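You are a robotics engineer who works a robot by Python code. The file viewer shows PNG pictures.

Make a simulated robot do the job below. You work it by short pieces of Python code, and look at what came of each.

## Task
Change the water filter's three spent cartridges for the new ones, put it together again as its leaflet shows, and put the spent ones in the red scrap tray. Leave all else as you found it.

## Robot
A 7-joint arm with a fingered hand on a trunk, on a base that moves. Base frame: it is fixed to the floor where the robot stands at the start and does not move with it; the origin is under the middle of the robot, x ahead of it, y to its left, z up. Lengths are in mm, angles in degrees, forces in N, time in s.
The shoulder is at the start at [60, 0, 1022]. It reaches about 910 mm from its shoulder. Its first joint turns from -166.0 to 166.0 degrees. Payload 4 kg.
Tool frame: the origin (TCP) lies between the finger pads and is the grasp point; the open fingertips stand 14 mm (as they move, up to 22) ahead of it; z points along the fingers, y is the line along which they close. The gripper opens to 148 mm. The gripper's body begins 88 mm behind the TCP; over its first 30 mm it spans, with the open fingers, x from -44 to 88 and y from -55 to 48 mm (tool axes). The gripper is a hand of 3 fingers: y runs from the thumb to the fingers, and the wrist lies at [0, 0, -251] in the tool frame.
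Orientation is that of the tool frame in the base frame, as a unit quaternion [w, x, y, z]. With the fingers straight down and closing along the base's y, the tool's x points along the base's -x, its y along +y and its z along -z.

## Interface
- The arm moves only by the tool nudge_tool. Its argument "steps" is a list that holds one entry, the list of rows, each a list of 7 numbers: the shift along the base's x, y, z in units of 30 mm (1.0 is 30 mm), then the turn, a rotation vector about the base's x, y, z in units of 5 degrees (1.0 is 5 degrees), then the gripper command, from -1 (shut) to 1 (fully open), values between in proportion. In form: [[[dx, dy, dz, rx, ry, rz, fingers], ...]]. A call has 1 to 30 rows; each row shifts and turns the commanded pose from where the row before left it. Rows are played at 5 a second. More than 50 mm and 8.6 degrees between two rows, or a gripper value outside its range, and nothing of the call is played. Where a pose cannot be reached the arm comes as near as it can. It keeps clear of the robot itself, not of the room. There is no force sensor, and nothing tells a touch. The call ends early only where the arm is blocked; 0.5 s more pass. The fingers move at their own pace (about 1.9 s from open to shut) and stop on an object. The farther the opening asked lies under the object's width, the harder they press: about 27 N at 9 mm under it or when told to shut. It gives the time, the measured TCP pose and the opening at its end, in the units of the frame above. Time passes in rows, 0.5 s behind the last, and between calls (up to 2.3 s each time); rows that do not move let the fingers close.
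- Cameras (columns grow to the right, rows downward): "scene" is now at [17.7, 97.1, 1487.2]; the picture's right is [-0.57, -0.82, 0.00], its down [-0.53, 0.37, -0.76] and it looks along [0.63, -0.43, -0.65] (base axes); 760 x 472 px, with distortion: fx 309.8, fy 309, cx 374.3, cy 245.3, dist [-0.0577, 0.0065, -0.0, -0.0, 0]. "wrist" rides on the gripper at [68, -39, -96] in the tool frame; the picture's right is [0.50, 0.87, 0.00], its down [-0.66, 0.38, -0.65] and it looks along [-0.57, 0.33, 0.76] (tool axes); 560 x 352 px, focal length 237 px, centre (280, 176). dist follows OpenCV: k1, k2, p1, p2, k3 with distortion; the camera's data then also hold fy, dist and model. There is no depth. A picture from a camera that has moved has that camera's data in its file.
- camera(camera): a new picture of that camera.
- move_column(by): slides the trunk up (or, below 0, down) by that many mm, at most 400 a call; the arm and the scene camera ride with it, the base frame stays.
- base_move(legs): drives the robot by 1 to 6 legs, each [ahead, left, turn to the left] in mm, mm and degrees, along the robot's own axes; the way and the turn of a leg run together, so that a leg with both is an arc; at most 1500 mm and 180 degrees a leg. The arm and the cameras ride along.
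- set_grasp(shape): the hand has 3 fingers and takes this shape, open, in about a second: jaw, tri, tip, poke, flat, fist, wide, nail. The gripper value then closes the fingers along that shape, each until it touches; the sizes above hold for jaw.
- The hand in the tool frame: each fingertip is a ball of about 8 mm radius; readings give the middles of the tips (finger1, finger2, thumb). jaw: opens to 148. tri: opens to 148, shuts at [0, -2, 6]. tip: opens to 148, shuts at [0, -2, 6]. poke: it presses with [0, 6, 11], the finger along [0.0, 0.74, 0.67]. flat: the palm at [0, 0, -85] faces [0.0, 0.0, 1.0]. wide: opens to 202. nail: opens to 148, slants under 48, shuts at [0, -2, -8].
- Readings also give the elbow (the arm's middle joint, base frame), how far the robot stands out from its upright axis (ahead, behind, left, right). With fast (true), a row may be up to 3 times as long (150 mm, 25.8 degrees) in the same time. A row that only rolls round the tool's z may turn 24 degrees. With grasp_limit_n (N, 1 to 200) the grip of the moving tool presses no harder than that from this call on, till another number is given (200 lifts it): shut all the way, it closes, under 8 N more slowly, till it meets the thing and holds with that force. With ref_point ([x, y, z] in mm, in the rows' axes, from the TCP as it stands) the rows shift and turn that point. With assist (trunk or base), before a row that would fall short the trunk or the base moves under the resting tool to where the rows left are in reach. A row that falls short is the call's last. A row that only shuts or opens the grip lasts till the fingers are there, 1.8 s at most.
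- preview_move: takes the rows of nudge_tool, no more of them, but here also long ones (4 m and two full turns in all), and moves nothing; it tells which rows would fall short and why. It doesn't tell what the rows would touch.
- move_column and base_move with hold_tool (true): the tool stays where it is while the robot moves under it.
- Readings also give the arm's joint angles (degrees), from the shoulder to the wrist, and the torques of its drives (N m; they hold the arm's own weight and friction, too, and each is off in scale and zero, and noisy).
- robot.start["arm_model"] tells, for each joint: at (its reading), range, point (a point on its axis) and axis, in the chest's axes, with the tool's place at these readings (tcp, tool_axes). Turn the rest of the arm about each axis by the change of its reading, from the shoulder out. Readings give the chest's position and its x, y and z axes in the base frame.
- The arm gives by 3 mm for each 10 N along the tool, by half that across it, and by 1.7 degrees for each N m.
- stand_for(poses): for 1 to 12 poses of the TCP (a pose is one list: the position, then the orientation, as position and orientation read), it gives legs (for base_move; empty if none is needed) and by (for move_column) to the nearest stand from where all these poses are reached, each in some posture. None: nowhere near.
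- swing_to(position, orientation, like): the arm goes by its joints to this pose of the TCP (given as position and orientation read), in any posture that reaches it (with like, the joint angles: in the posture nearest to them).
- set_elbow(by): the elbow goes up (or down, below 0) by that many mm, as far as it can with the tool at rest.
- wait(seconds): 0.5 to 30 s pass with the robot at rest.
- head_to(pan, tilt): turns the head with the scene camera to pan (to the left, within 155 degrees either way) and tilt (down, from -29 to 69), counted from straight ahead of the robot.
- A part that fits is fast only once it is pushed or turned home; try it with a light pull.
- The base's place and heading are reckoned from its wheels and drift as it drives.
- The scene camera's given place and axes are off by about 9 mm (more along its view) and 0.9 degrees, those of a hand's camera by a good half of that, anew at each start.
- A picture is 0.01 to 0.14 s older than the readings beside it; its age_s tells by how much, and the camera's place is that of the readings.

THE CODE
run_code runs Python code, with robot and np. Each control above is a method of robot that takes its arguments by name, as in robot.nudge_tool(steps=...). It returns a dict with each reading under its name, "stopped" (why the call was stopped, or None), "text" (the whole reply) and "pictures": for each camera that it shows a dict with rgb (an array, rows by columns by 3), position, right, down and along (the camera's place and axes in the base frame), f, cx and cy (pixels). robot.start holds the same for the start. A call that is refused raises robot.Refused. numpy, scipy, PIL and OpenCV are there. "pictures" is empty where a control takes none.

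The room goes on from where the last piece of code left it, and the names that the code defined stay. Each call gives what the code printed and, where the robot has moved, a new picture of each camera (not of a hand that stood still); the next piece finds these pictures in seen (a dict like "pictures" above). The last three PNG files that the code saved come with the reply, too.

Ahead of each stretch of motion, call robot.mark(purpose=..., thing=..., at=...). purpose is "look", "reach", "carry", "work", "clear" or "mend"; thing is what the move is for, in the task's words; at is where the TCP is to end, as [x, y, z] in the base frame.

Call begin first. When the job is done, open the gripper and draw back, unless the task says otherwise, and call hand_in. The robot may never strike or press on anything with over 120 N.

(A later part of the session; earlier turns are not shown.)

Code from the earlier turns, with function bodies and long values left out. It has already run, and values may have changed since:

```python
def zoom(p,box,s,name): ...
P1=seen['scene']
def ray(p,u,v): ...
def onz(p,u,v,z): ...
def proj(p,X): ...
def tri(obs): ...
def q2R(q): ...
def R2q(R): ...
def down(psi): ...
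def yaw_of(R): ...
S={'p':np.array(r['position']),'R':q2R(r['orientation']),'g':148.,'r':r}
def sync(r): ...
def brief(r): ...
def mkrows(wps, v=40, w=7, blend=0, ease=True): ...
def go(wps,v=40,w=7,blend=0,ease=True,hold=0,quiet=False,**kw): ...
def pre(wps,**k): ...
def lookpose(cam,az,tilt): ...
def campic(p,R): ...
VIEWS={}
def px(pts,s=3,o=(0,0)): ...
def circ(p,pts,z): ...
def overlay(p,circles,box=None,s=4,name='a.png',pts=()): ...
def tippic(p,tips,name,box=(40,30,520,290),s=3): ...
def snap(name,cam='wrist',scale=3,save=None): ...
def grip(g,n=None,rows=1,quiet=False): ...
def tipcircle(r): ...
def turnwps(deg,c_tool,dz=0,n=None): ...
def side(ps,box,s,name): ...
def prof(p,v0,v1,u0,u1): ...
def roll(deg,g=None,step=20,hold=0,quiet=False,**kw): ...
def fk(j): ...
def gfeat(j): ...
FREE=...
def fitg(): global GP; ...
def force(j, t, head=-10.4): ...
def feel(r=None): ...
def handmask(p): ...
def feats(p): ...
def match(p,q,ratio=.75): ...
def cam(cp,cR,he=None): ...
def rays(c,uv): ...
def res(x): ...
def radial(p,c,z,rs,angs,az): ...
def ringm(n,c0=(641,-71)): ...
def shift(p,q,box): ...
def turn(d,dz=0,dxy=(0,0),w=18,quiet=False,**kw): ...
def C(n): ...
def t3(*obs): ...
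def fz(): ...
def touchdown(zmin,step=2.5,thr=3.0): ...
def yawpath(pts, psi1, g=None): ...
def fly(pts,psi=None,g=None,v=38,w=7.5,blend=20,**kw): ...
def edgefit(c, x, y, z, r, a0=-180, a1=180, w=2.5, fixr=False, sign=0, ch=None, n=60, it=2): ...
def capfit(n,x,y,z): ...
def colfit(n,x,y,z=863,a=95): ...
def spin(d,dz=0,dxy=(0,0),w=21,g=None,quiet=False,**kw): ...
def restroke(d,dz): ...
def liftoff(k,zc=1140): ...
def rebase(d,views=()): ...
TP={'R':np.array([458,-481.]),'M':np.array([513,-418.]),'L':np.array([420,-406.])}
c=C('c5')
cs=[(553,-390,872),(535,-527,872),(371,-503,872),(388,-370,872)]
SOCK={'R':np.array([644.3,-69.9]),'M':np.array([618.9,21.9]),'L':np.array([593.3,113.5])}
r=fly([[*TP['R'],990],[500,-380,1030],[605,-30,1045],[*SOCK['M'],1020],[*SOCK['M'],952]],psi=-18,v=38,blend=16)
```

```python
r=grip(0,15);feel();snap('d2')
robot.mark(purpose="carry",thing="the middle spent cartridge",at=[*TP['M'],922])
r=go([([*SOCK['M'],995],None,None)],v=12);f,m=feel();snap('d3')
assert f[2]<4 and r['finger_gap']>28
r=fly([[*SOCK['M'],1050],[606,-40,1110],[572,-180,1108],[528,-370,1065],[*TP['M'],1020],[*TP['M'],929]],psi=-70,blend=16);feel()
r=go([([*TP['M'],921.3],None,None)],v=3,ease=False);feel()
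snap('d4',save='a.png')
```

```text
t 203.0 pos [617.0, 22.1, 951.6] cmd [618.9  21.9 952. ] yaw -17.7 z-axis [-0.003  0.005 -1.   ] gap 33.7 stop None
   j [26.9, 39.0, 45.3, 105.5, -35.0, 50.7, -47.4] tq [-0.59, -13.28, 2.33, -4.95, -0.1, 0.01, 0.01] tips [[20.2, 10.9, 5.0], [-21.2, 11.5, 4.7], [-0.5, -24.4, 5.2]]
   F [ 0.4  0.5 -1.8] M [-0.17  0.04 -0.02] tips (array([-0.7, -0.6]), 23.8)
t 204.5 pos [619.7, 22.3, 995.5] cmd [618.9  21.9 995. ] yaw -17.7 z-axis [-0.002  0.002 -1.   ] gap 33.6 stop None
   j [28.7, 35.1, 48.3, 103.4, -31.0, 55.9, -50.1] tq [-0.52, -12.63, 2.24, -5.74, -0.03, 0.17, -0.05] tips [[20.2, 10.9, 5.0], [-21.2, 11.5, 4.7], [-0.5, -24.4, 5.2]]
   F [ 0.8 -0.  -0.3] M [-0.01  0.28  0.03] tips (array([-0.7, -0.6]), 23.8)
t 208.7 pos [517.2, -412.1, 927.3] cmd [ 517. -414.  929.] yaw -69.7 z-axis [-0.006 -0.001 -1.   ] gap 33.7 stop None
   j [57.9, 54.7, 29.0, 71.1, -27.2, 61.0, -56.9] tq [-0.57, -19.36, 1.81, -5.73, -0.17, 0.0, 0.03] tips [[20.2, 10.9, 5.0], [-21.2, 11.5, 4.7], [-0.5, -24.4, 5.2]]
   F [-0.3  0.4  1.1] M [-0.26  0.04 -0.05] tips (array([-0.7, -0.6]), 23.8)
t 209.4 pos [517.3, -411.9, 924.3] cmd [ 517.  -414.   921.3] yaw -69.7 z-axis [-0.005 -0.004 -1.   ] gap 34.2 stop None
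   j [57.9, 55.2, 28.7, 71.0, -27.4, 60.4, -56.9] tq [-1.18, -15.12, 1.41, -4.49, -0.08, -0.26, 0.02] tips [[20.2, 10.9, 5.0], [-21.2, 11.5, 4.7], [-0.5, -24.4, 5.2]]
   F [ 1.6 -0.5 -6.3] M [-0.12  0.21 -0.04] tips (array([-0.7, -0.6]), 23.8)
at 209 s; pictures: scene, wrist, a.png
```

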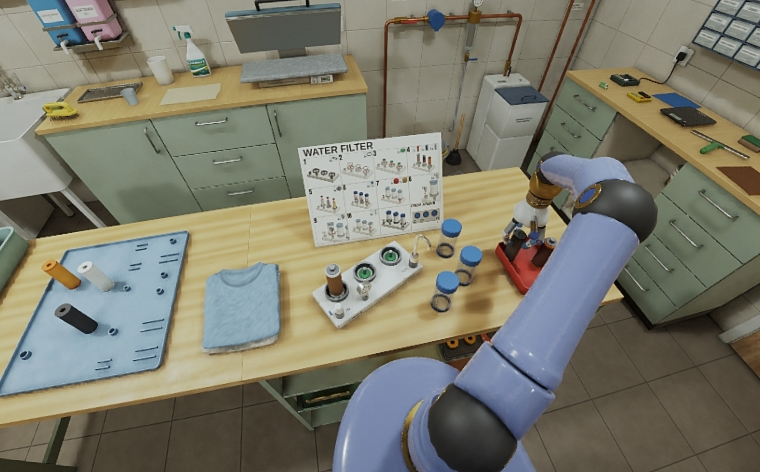

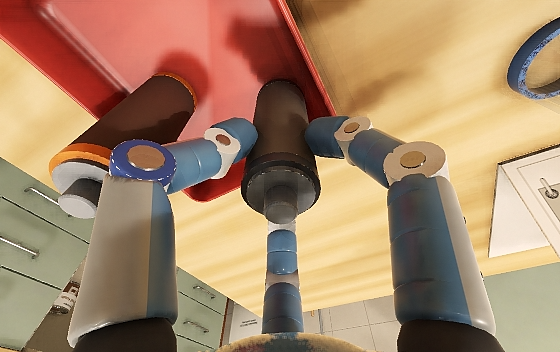

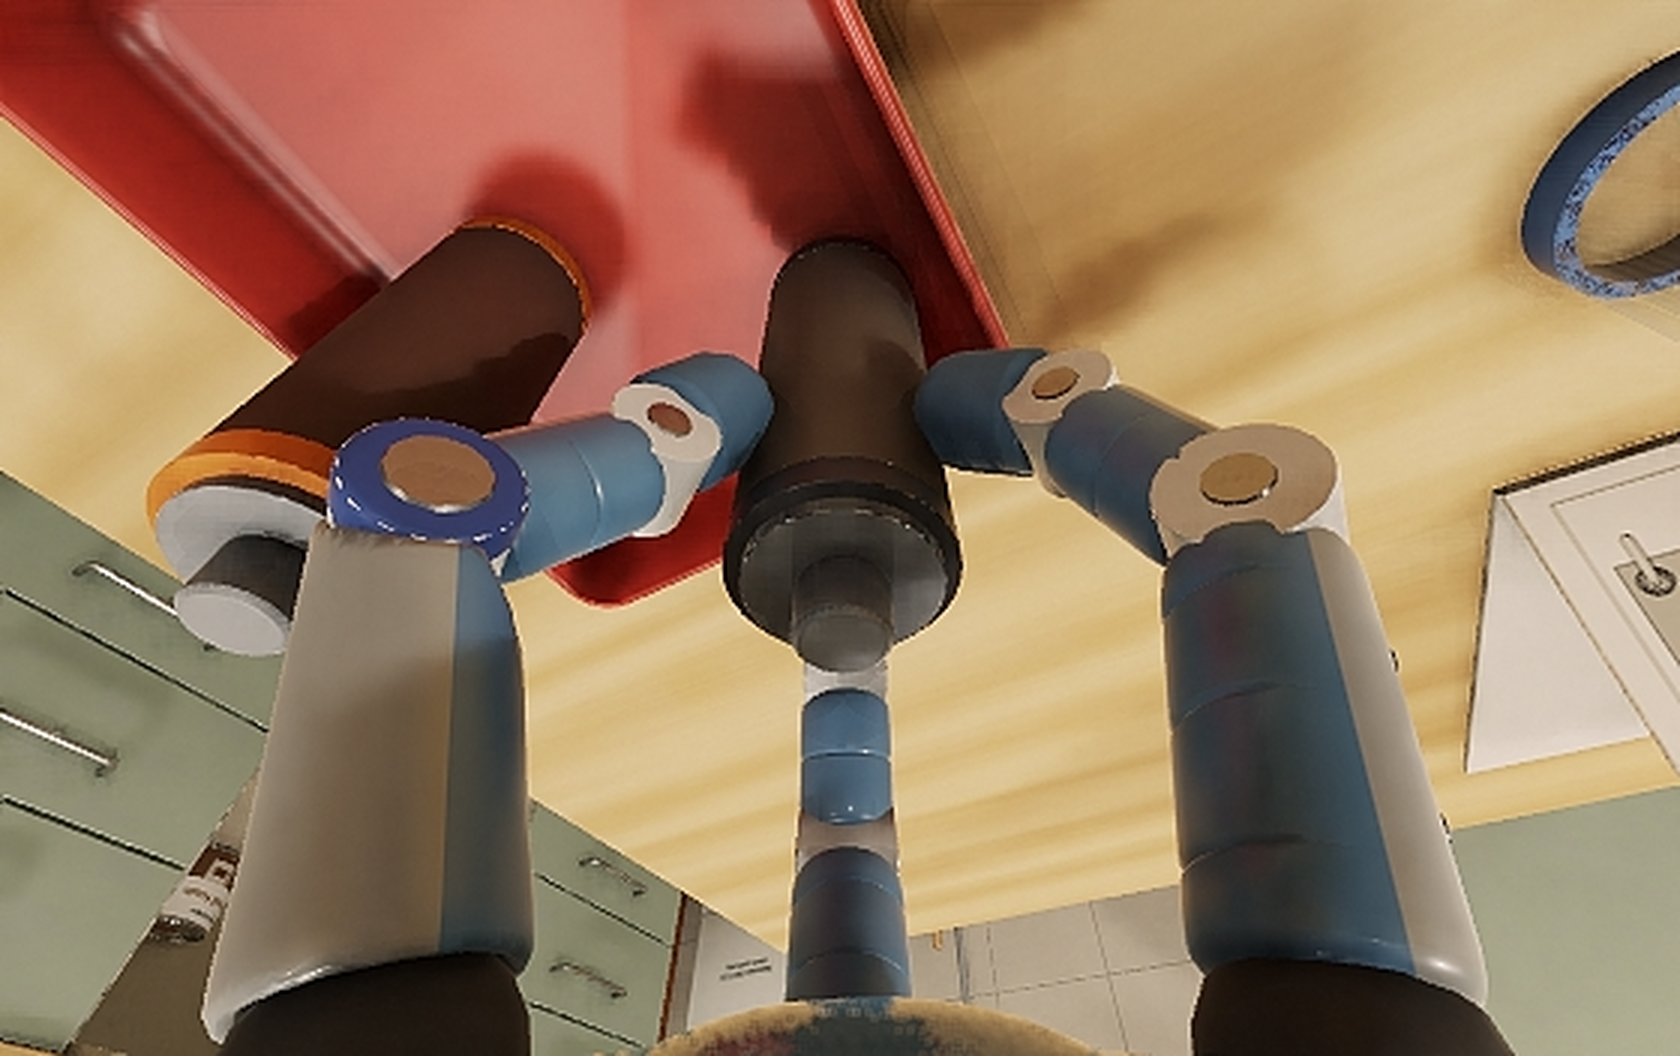

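```python
robot.mark(purpose="clear",thing="the middle spent cartridge",at=[*TP['M'],985])
r=grip(54,quiet=True);snap('d5')
robot.mark(purpose="reach",thing="the left spent cartridge",at=[*SOCK['L'],952])
r=fly([[*TP['M'],990],[530,-330,1030],[585,60,1040],[*SOCK['L'],1018],[*SOCK['L'],952]],psi=-18,g=56,v=38,blend=16);feel()
FREE.append((r['joint angles'],r['joint torques']))
snap('e1',save='a.png');print(colfit('e1',*SOCK['L'],868))
```

```text
t 215.1 pos [594.0, 113.7, 949.1] cmd [593.3 113.5 952. ] yaw -17.7 z-axis [ 0.     0.002 -1.   ] gap 56.7 stop None
   j [17.0, 37.0, 46.9, 110.3, -35.9, 48.4, -33.9] tq [0.22, -13.06, 2.16, -4.48, -0.06, -0.01, 0.03] tips [[31.6, 18.3, 5.7], [-30.9, 18.0, 5.5], [-0.8, -36.0, 5.7]]
   F [-0.8 -0.5 -1.3] M [ 0.09 -0.24 -0.05] tips (array([0.4, 0.1]), 36.1)
(array([594.01, 111.8 , 868.  ,  33.9 ]), 0.2)
at 215 s; pictures: scene, wrist, a.png
```

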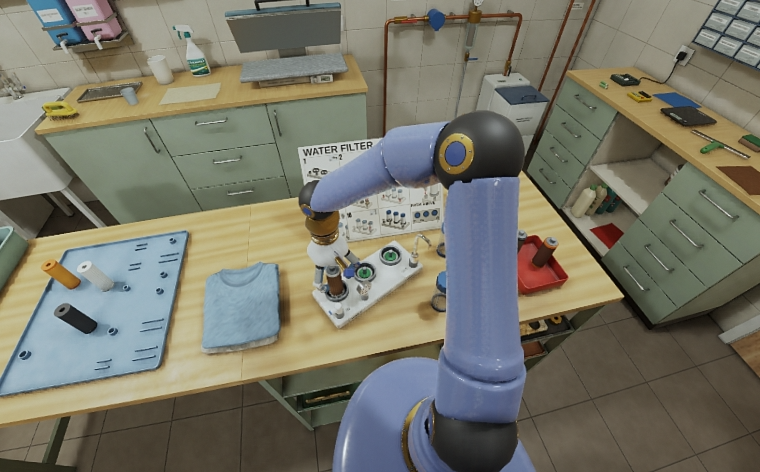

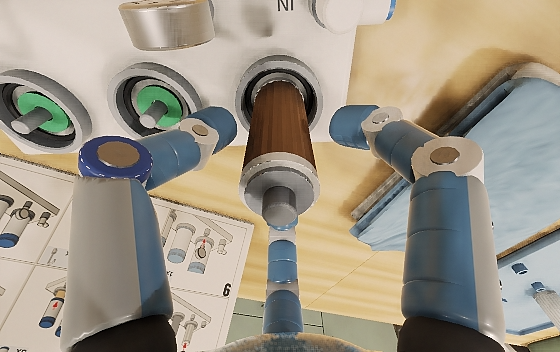

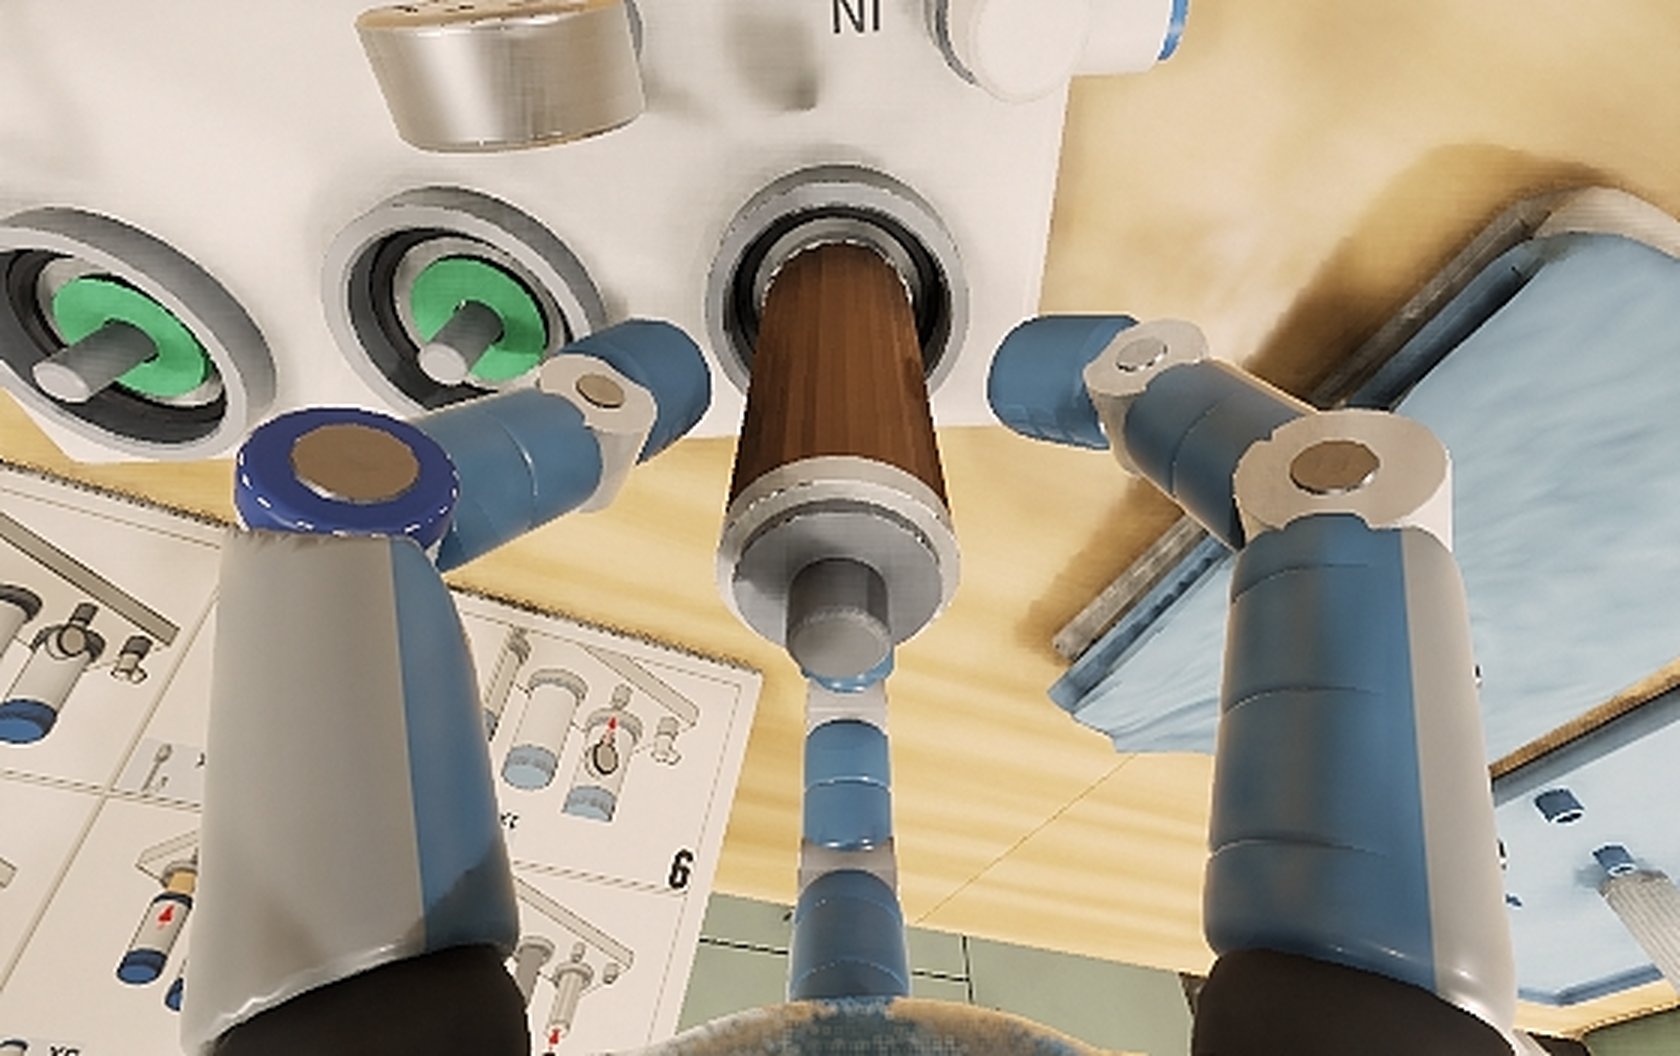

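```python
r=grip(0,15);feel();snap('e2')
robot.mark(purpose="carry",thing="the left spent cartridge",at=[*TP['L'],922])
r=go([([593.6,112.7,995],None,None)],v=12);f,m=feel();snap('e3')
assert f[2]<4 and r['finger_gap']>28
r=fly([[593.6,112.7,1050],[560,50,1075],[470,-140,1075],[428,-360,1060],[*TP['L'],1030],[*TP['L'],929]],psi=-63,blend=16);feel()
r=go([([*TP['L'],922],None,None)],v=3,ease=False);feel()
snap('e4',save='a.png')
```

```text
t 216.6 pos [593.9, 113.4, 949.3] cmd [593.3 113.5 952. ] yaw -17.7 z-axis [ 0.002 -0.    -1.   ] gap 35.0 stop None
   j [17.0, 36.9, 46.9, 110.3, -35.8, 48.4, -33.8] tq [-0.68, -12.38, 2.18, -4.72, -0.1, -0.02, 0.0] tips [[20.9, 12.3, 5.0], [-20.9, 12.0, 5.1], [0.2, -24.2, 5.6]]
   F [ 0.4  0.7 -2.6] M [-0.18  0.   -0.01] tips (array([ 0.1, -0. ]), 24.2)
t 218.2 pos [593.3, 111.8, 995.9] cmd [593.6 112.7 995. ] yaw -17.7 z-axis [ 0.002 -0.    -1.   ] gap 34.1 stop None
   j [20.2, 32.3, 50.7, 108.3, -30.8, 53.9, -37.8] tq [-0.56, -11.63, 2.13, -5.63, -0.03, 0.16, 0.01] tips [[20.4, 11.4, 5.1], [-20.9, 12.0, 5.1], [0.2, -22.9, 5.5]]
   F [ 0.8  0.3 -0.7] M [-0.13  0.26 -0.03] tips (array([-0.4,  0.6]), 23.5)
t 222.9 pos [418.2, -406.3, 927.0] cmd [ 420. -406.  929.] yaw -62.8 z-axis [-0.003 -0.001 -1.   ] gap 34.7 stop None
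   j [69.5, 45.0, 28.3, 89.7, -25.2, 51.7, -70.0] tq [-0.06, -16.24, 1.79, -5.62, 0.05, 0.14, 0.02] tips [[19.5, 10.1, 5.1], [-20.9, 12.0, 5.1], [0.2, -22.9, 5.5]]
   F [-0.2 -0.   0.3] M [ 0.12 -0.04 -0.04] tips (array([-1.2,  0.1]), 23.0)
t 224.0 pos [420.0, -407.1, 922.4] cmd [ 420. -406.  922.] yaw -62.8 z-axis [-0.003 -0.001 -1.   ] gap 34.3 stop None
   j [69.1, 45.8, 27.9, 89.5, -25.5, 51.2, -69.9] tq [0.04, -16.99, 1.77, -5.19, -0.07, -0.01, -0.03] tips [[19.8, 12.0, 5.1], [-20.9, 12.0, 5.1], [0.0, -24.0, 5.4]]
   F [-0.8  0.6  0.4] M [-0.18 -0.18  0.01] tips (array([-0.5, -0.3]), 23.8)
at 224 s; pictures: scene, wrist, a.png
```

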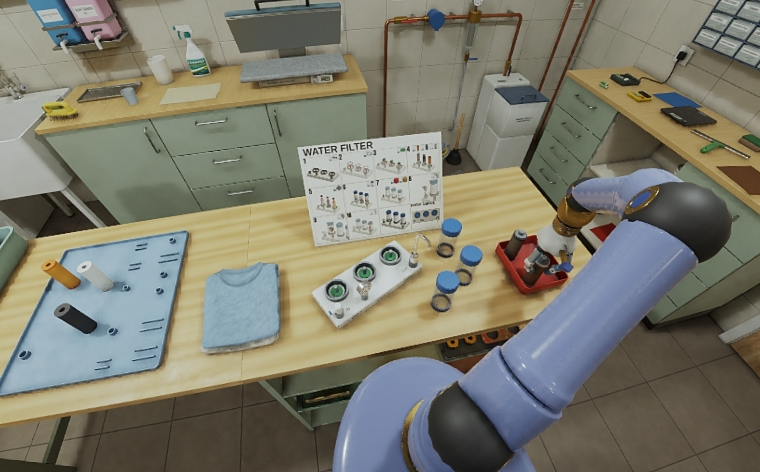

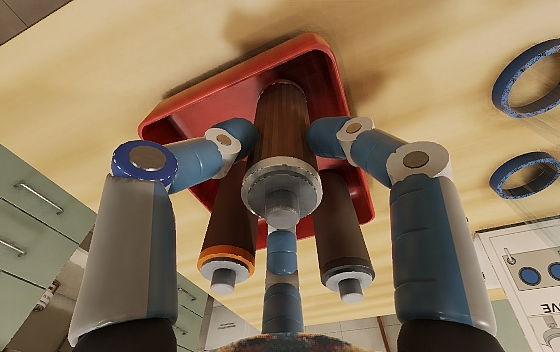

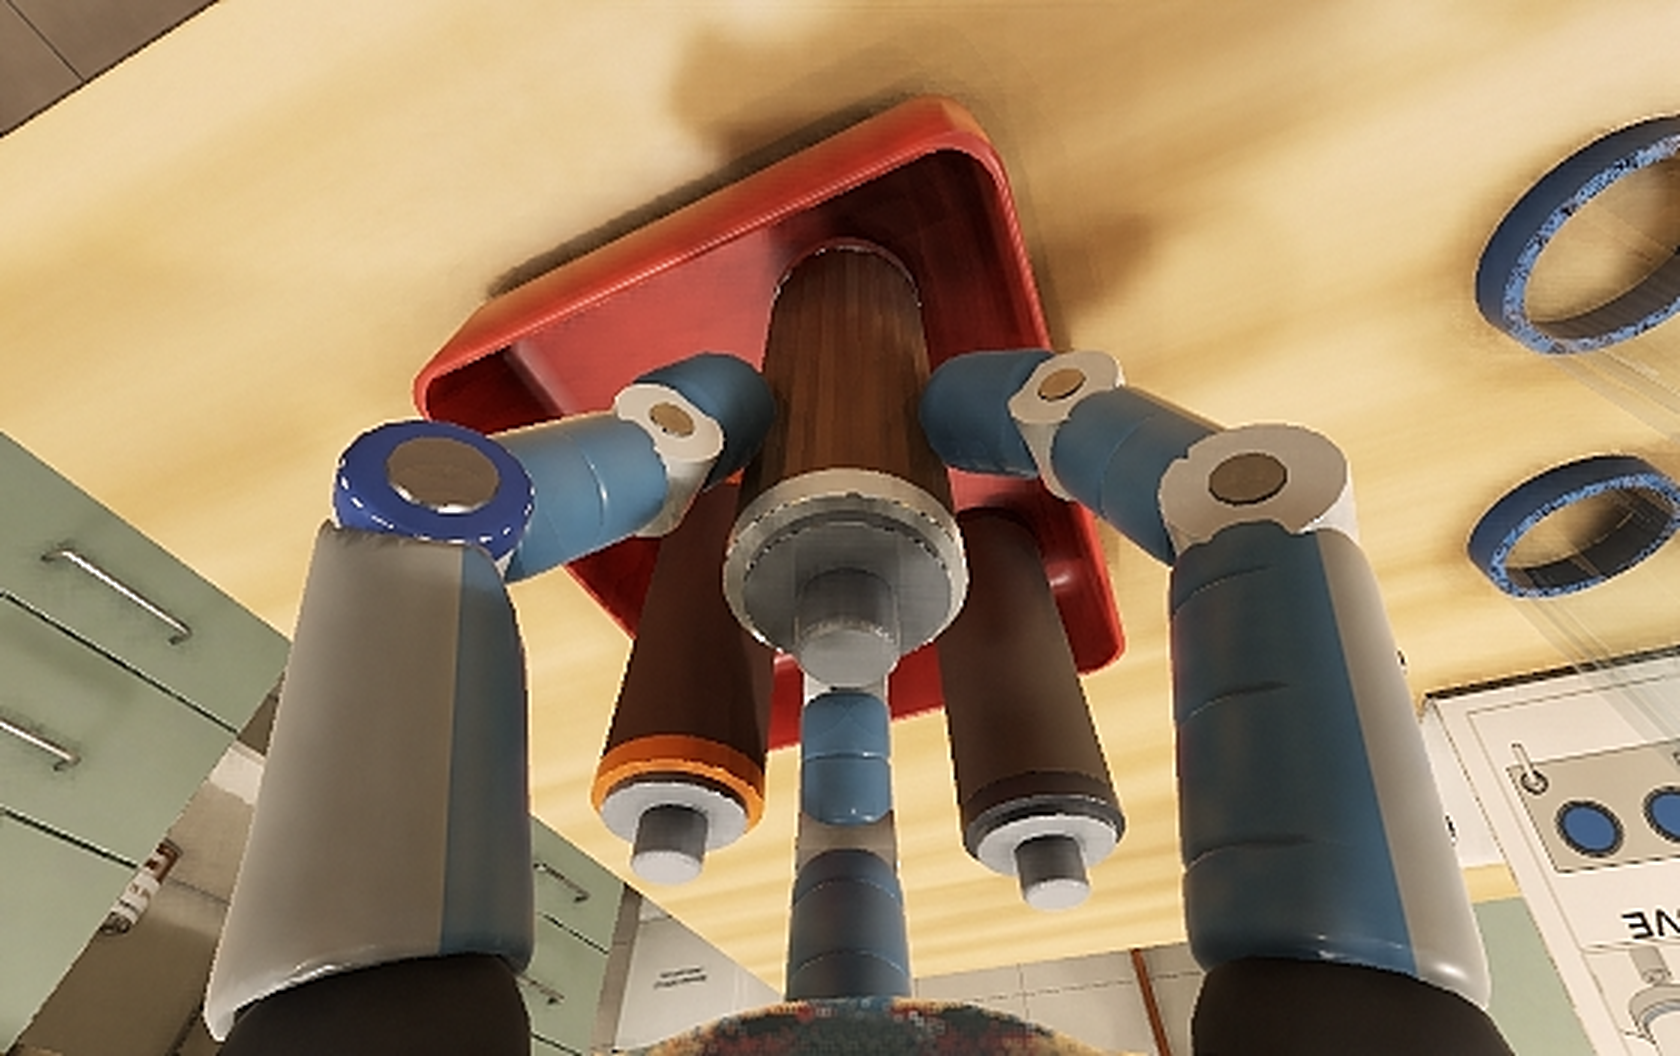

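```python
print(touchdown(914,step=2,thr=2))
robot.mark(purpose="clear",thing="the left spent cartridge",at=[*TP['L'],990])
r=grip(52,quiet=True);snap('e5')
for n,d in dict(m1=(3.3,1,0),m5=(2.6,1,-1),l1=(4.5,0,-1.5),a12=(2,0,0)).items(): VIEWS[n]['cp']=VIEWS[n]['cp']+d
SL=VIEWS['sl7']
tops={'black':[(SL,*px([(372,540)],6,(0,220))[0]),(P1,258.3,191),(C('m5'),*px([(48,1021)])[0])],
      'white':[(SL,*px([(508,284)],6,(0,220))[0]),(P1,285.3,173),(C('m1'),*px([(37,973)])[0])],
      'orange':[(SL,*px([(291,269)],6,(0,220))[0]),(P1,266.7,163)]}
for k,o in tops.items(): print(k,tri(o),[onz(*x,938).round() for x in o])
print('floor things',onz(P1,35,395,0).round(),onz(P1,95,288,0).round(),onz(P1,196,326,0).round(),onz(P1,361,418,0).round())
c=C('l1');print('behind',onz(c,690/3,785/3,0).round(),onz(c,958/3,578/3,0).round(),onz(c,590/3,762/3,0).round(),onz(c,800/3,735/3,0).round())
c=C('e1');print('spigot top',[(z,circ(c,px([(418,362),(468,365),(440,342),(448,384)]),z)[0].tolist()) for z in (890,895,900)])
overlay(c,[(*SOCK['M']+[.5,-1.5],868,34),(*SOCK['M']+[.5,-1.5],880,34,(0,0,255)),(*SOCK['M']+[.5,-1.5],871,17,(255,255,0)),(*SOCK['M']+[.5,-1.5],895,5.5,(0,0,255))],box=(90,50,220,150),s=10)
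```

```text
z 920.0 [420.7, -406.8, 920.0] [ 0.6 -0.3 -3.7]
True
black (array([768.11980615, 766.8191324 , 938.82495851]), [array([-0.9, -1.2]), array([0.2, 1.8]), array([-1.1,  1.2])]) [array([764., 764., 938.]), array([779., 774., 938.]), array([767., 760., 938.])]
white (array([892.49736548, 731.43732379, 943.22185331]), [array([-0.9, -1.4]), array([0.2, 1.7]), array([-0.6,  1. ])]) [array([892., 732., 938.]), array([912., 743., 938.]), array([897., 746., 938.])]
orange (array([890.86606017, 794.50837905, 981.37538319]), [array([-0.6,  0.2]), array([0.4, 0.1])]) [array([943., 836., 938.]), array([965., 850., 938.])]
floor things [ 130. 1926.    0.] [ 757. 2243.    0.] [ 704. 1399.    0.] [492. 360.   0.]
behind [-307. 1875.    0.] [-284.  737.    0.] [ -13. 1950.    0.] [-397. 1450.    0.]
spigot top [(890, [619.8, 17.9, 5.9]), (895, [616.5, 20.4, 5.7]), (900, [613.3, 22.8, 5.5])]
at 226 s; pictures: scene, wrist, a.png
```

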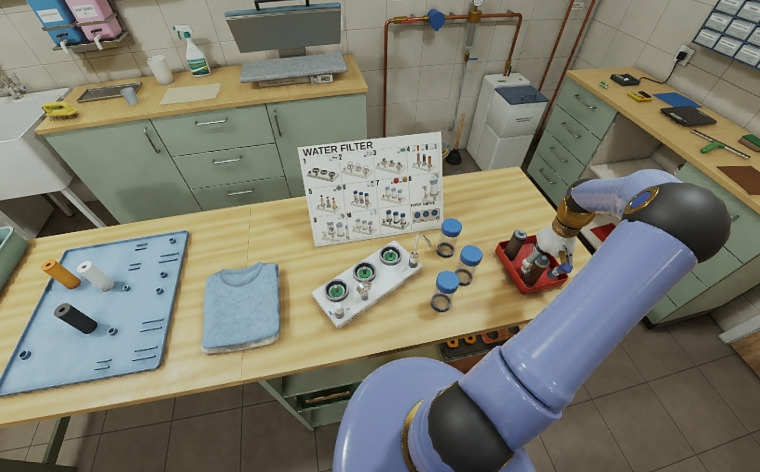

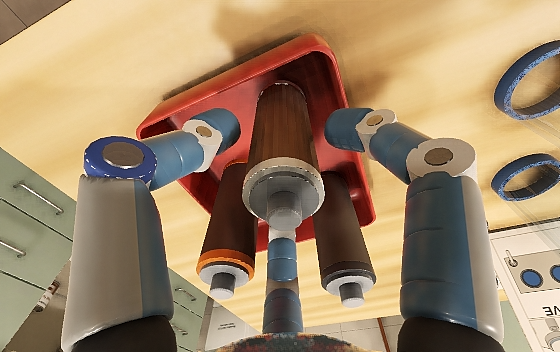

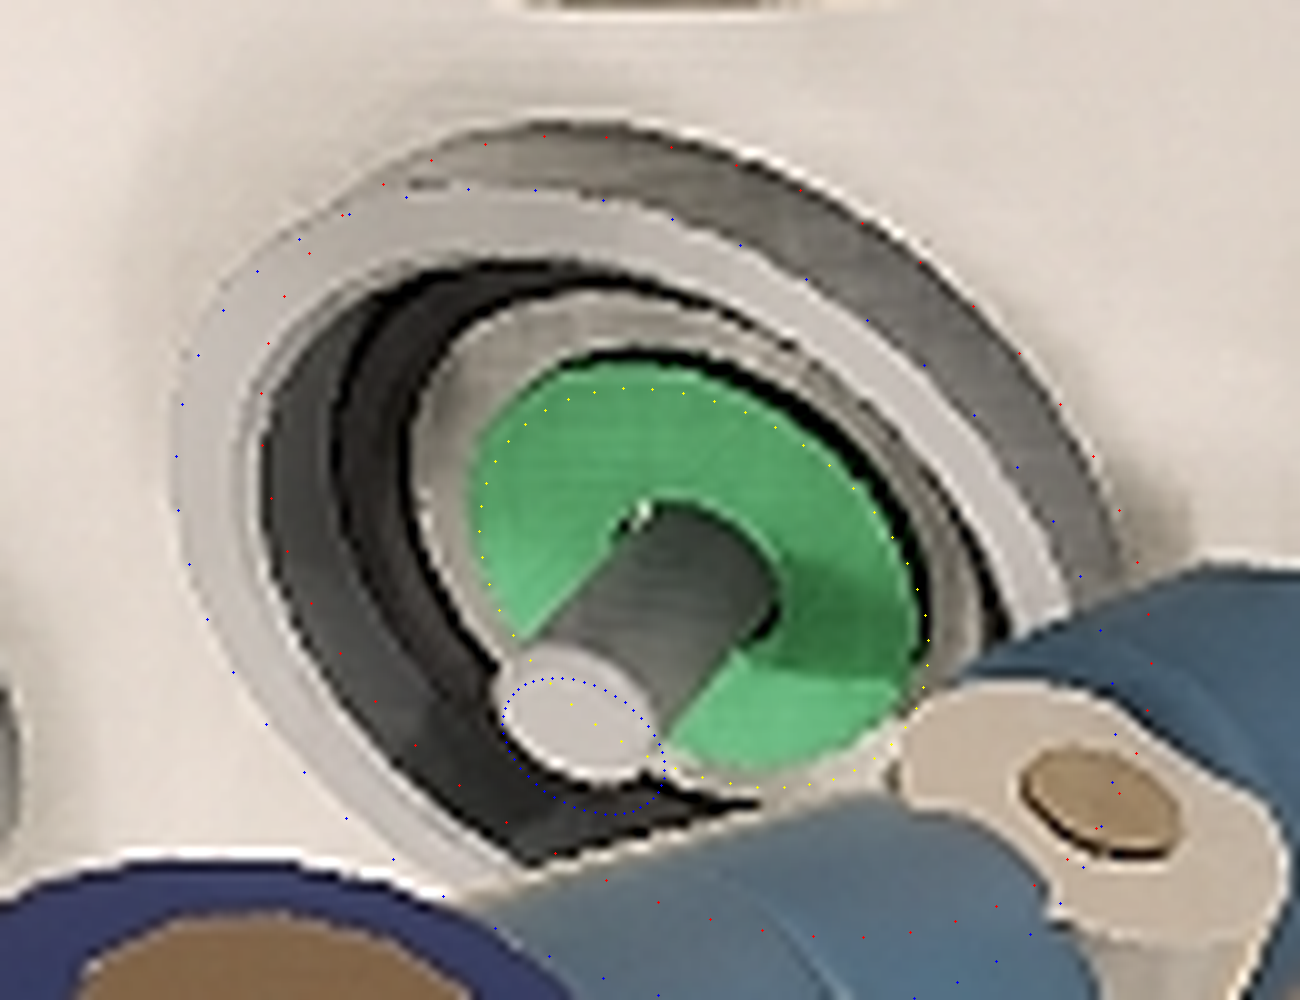

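```python
robot.mark(purpose="reach",thing="the new black cartridge",at=[766,764,924])
r=fly([[*TP['L'],995],[450,-260,1040],[555,100,1040],[686,327,1015]],psi=-18,g=[52,58,62,62],v=42,blend=22)
def drive(left,ahead=0,turn=0):
    p0=S['p'].copy();m0=np.array(S['r']['position']);R0_=q2R(S['r']['orientation'])
    r=robot.base_move(legs=[[ahead,left,turn]])
    if r['stopped']: print(r['text'])
    sync(r);S['psi']+=(yaw_of(S['R'])-S['psi']+180)%360-180
    brief(r);print('   base',r['robot x, y, heading'],r['stands out']);return r
r=drive(444)
snap('k1',save='a.png')
```

```text
t 230.8 pos [682.3, 327.9, 1015.7] cmd [ 686.  327. 1015.] yaw -17.8 z-axis [-0.    -0.002 -1.   ] gap 61.8 stop None
   j [-17.4, 54.7, 45.7, 62.2, -37.0, 76.4, -24.7] tq [0.26, -18.36, 2.57, -5.45, -0.17, 0.06, 0.03] tips [[34.9, 19.0, 5.6], [-32.2, 18.4, 5.6], [-0.3, -39.6, 5.5]]
t 234.2 pos [760.3, 775.1, 1016.2] cmd [ 760.3  775.1 1016.2] yaw -17.1 z-axis [ 0.002  0.002 -1.   ] gap 61.8 stop None
   j [-17.3, 54.6, 45.7, 62.4, -37.0, 76.2, -24.7] tq [-0.19, -18.33, 2.72, -5.07, 0.05, -0.02, -0.02] tips [[34.9, 19.0, 5.6], [-32.2, 18.4, 5.6], [-0.3, -39.6, 5.5]]
   base [182.8, 497.1, -9.9] [590.0, 353.0, 424.0, 324.0]
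at 234 s; pictures: scene, wrist, a.png
```

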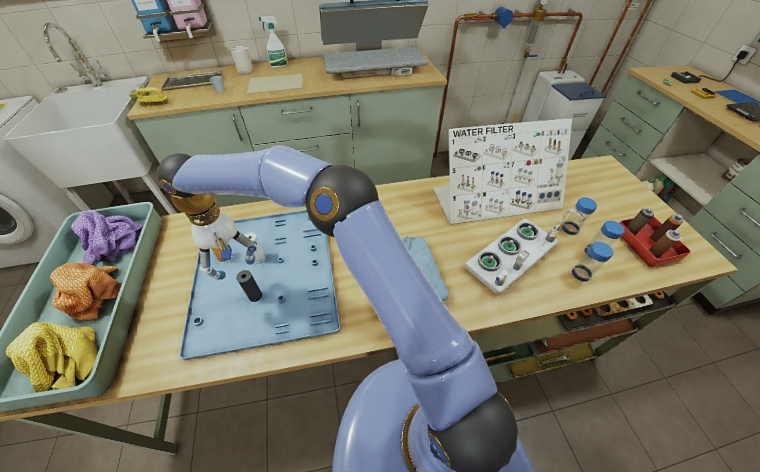

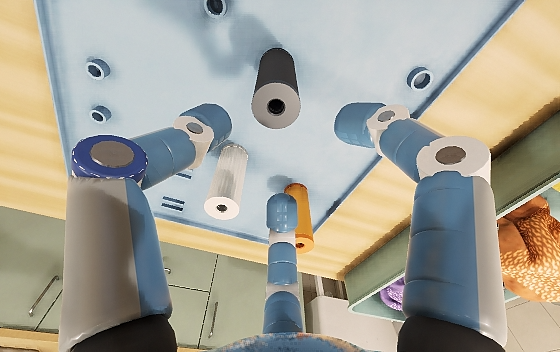

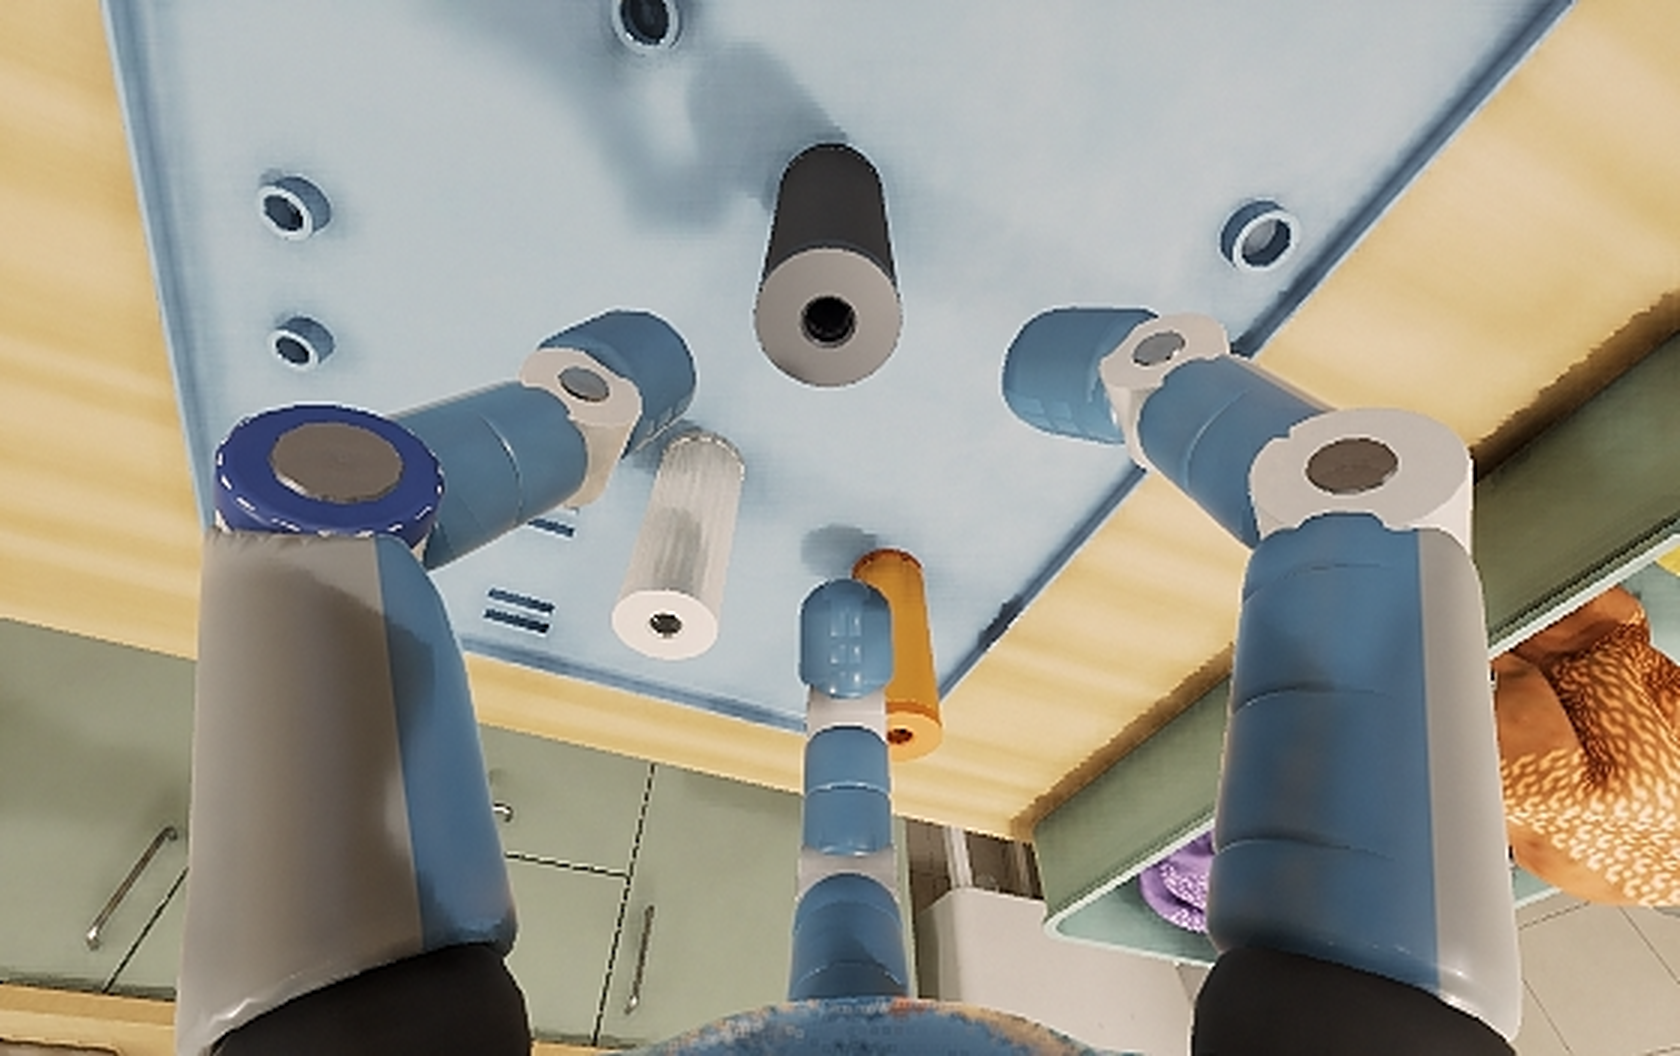

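```python
S['R']=down(-17.5);S['psi']=-17.5;VIEWS['k1']['cR']=S['R']
c=C('k1')
for z in (932,938,944):
    print(z,'top',edgefit(c,767,774,z,19,-180,180,w=4,ch=[1,1,1]) if 0 else circ(c,px([(754,320),(903,316),(828,250),(828,387),(777,270),(881,268),(777,368),(882,366)]),z),'hole',circ(c,px([(802,320),(855,319),(828,295),(828,346)]),z),
      'white',circ(c,px([(611,622),(718,625),(665,590),(667,659),(630,598),(702,650)]),z),'orange',onz(c,*px([(901,736)])[0],z).round(1))
for z in (832,838,844): print(z,'foot',circ(c,px([(780,183),(797,154),(830,142),(863,154),(880,183)]),z),circ(c,px([(662,455),(680,436),(702,431),(733,443),(746,468)]),z))
zoom(c,(240,40,315,135),10,'a.png')
```

```text
932 top (array([766.8, 772.5,  19.9]), np.float64(0.3)) hole (array([766.3, 772.3,   7.2]), np.float64(0.1)) white (array([901.1, 737. ,  19.8]), np.float64(0.9)) orange [954.1 846.2 932. ]
938 top (array([764.1, 772. ,  19.2]), np.float64(0.3)) hole (array([763.6, 771.8,   7. ]), np.float64(0.1)) white (array([893.9, 737.6,  19.1]), np.float64(0.9)) orange [945.2 843.2 938. ]
944 top (array([761.3, 771.4,  18.6]), np.float64(0.3)) hole (array([760.9, 771.2,   6.7]), np.float64(0.1)) white (array([886.7, 738.2,  18.5]), np.float64(0.9)) orange [936.3 840.2 944. ]
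832 foot (array([764.2, 771.8,  19.3]), np.float64(0.1)) (array([898.2, 737.9,  20.4]), np.float64(0.4))
838 foot (array([762.5, 771.5,  18.9]), np.float64(0.1)) (array([893.6, 738.3,  20. ]), np.float64(0.4))
844 foot (array([760.8, 771.1,  18.5]), np.float64(0.1)) (array([889.1, 738.7,  19.6]), np.float64(0.4))
at 234 s; pictures: a.png
```

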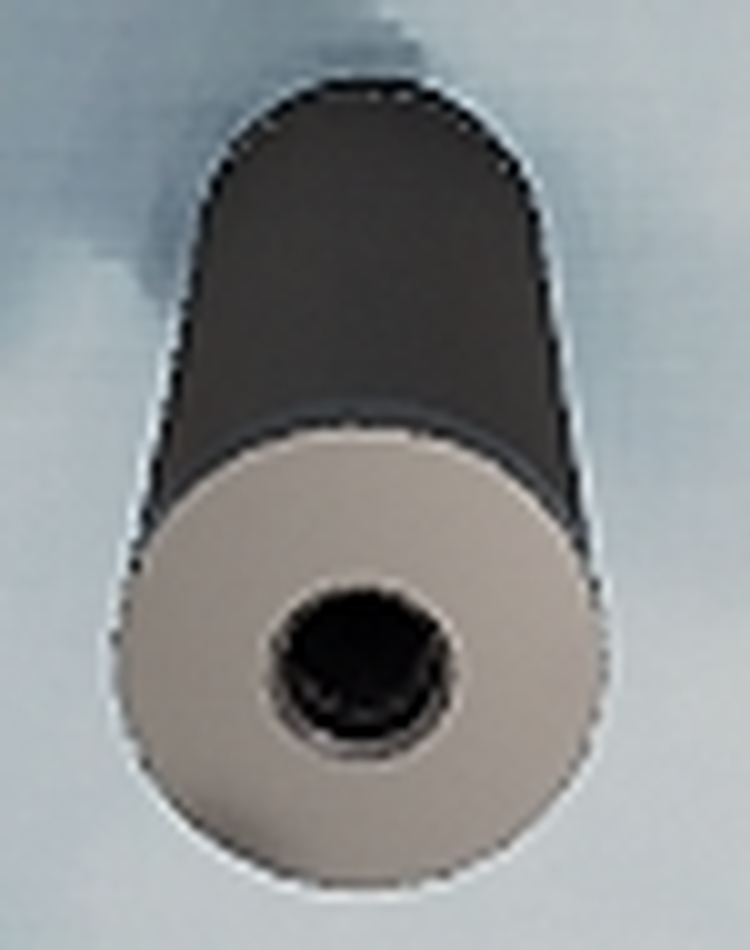

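```python
r=fly([[762.8,771.7,985],[762.8,771.7,924]],psi=-18,g=[56,50],v=22,blend=8);feel()
FREE.append((r['joint angles'],r['joint torques']))
snap('k2')
def tool_xy(n,q):
    v=VIEWS[n];return v['cR'].inv().apply(np.r_[q[:2],0]-np.r_[v['cp'][:2],0])[:2].round(1)
def footfit(n,dz=-84,r=18.9,sgn=1,xy=None,w=3):
    v=VIEWS[n];xy=v['cp'][:2] if xy is None else xy
    q,e=edgefit(C(n),*xy,v['cp'][2]+dz,r,-65,65,w=w,fixr=True,n=50);return q,e,tool_xy(n,q)
def topfit(n,dz=16,r=18.9,a0=70,a1=290):
    v=VIEWS[n];q,e=edgefit(C(n),*v['cp'][:2],v['cp'][2]+dz,r,a0,a1,w=2.5,n=70);return q,e,tool_xy(n,q)
print('foot',footfit('k2'),'top',topfit('k2'))
for n in ('c4','c5','d3'): print(n,footfit(n))
side([VIEWS['d1'],VIEWS['k2']],(215,40,350,240),5,'a.png')
```

```text
t 235.9 pos [761.7, 771.0, 923.5] cmd [762.8 771.7 924. ] yaw -17.7 z-axis [ 0.002 -0.002 -1.   ] gap 49.6 stop None
   j [-17.7, 60.9, 41.6, 66.7, -39.5, 66.0, -22.7] tq [-0.08, -19.12, 2.66, -4.87, -0.06, -0.01, 0.04] tips [[29.2, 16.7, 5.4], [-28.8, 17.5, 5.5], [0.4, -32.8, 5.7]]
   F [-0.8 -0.6 -0.2] M [ 0.11 -0.24 -0.06] tips (array([-0. ,  0.6]), 33.4)
foot (array([762.79, 771.42, 840.  ,  18.9 ]), 0.1, array([-0.1, -0.3])) top (array([763.92, 771.34, 940.  ,  19.26]), 0.1, array([-1.2,  0. ]))
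c4 (array([ 645.96,  -70.54, 1021.  ,   18.9 ]), 0.82, array([-1.8, -0.1]))
c5 (array([ 460.33, -483.02,  888.  ,   18.9 ]), 0.09, array([-2.7,  1.5]))
d3 (array([619.64,  21.5 , 911.  ,  18.9 ]), 0.12, array([-0.8, -0.2]))
at 236 s; pictures: scene, wrist, a.png
```

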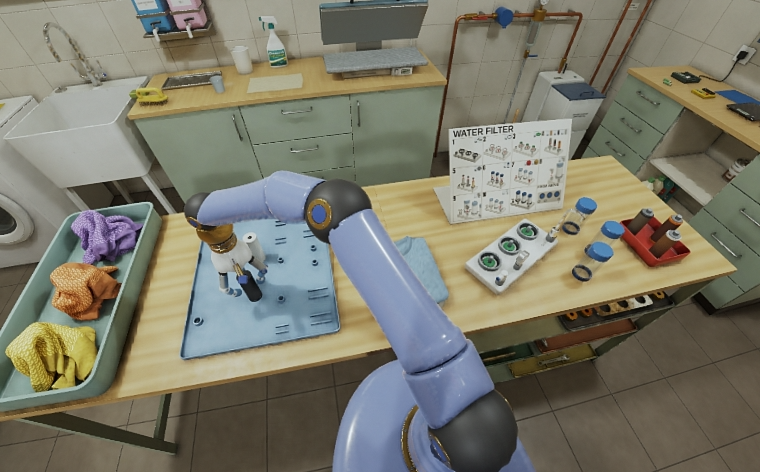

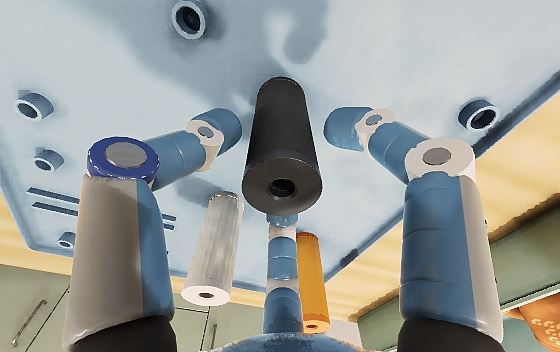

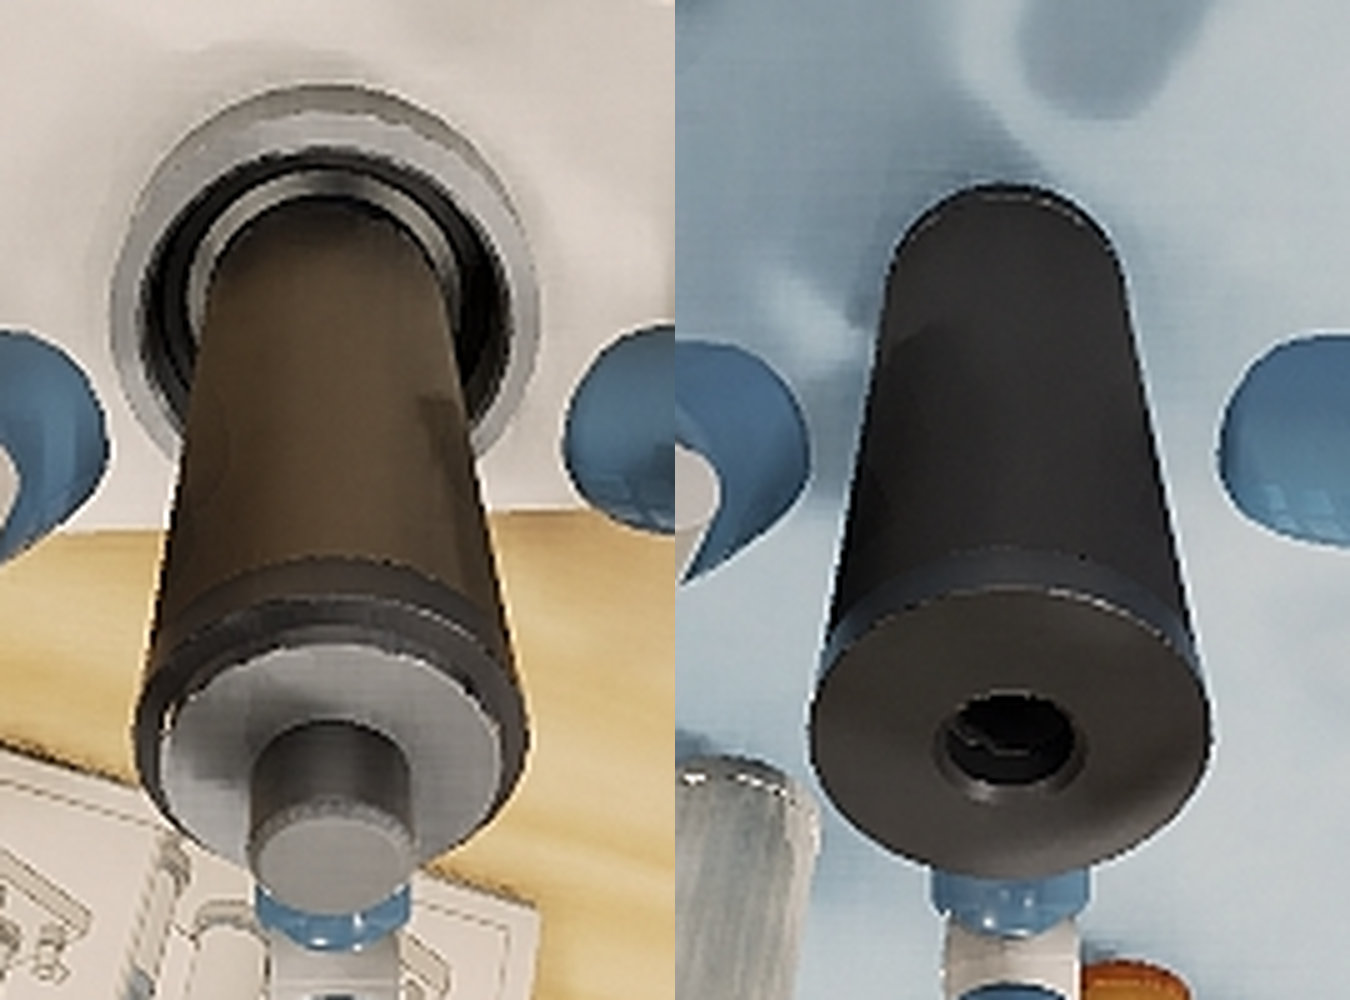

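```python
r=grip(0,15);feel();snap('k3');print(footfit('k3'),topfit('k3'))
robot.mark(purpose="carry",thing="the new black cartridge",at=[*SOCK['M'],952])
r=fly([[762.8,771.7,990],[740,650,1015],[640,130,1020],[*SOCK['M'],1003]],v=42,blend=22);feel()
snap('k4',save='a.png');print(footfit('k4'),topfit('k4'))
```

```text
t 237.4 pos [761.6, 771.0, 923.8] cmd [762.8 771.7 924. ] yaw -17.7 z-axis [ 0.002 -0.002 -1.   ] gap 32.6 stop None
   j [-17.6, 60.9, 41.6, 66.7, -39.5, 66.0, -22.6] tq [-0.34, -18.97, 2.77, -5.29, -0.04, 0.09, -0.01] tips [[20.9, 11.8, 5.0], [-20.2, 10.8, 5.2], [-0.8, -21.7, 4.8]]
   F [-0.3 -0.3  0.2] M [ 0.   -0.06 -0.01] tips (array([0.6, 1.2]), 22.9)
(array([763.61, 772.4 , 840.  ,  18.9 ]), 0.09, array([-0.6,  0.9])) (array([764.85, 772.54, 940.  ,  19.42]), 0.08, array([-1.7,  1.4]))
t 242.3 pos [616.9, 21.6, 1000.8] cmd [ 618.9   21.9 1003. ] yaw -17.7 z-axis [ 0.002 -0.    -1.   ] gap 32.6 stop None
   j [61.7, 56.1, 43.1, 60.7, -35.9, 75.2, -105.8] tq [-0.27, -19.15, 2.37, -5.54, -0.18, -0.02, 0.03] tips [[20.3, 11.8, 5.2], [-20.2, 10.8, 5.2], [-0.8, -21.7, 4.8]]
   F [-0.4  0.1  0.3] M [-0.19 -0.01 -0.05] tips (array([0.3, 1. ]), 22.7)
(array([619.99,  22.52, 919.  ,  18.9 ]), 0.23, array([-0.8,  0.9])) (array([ 621.34,   22.67, 1019.  ,   19.44]), 0.11, array([-2.1,  1.5]))
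at 242 s; pictures: scene, wrist, a.png
```

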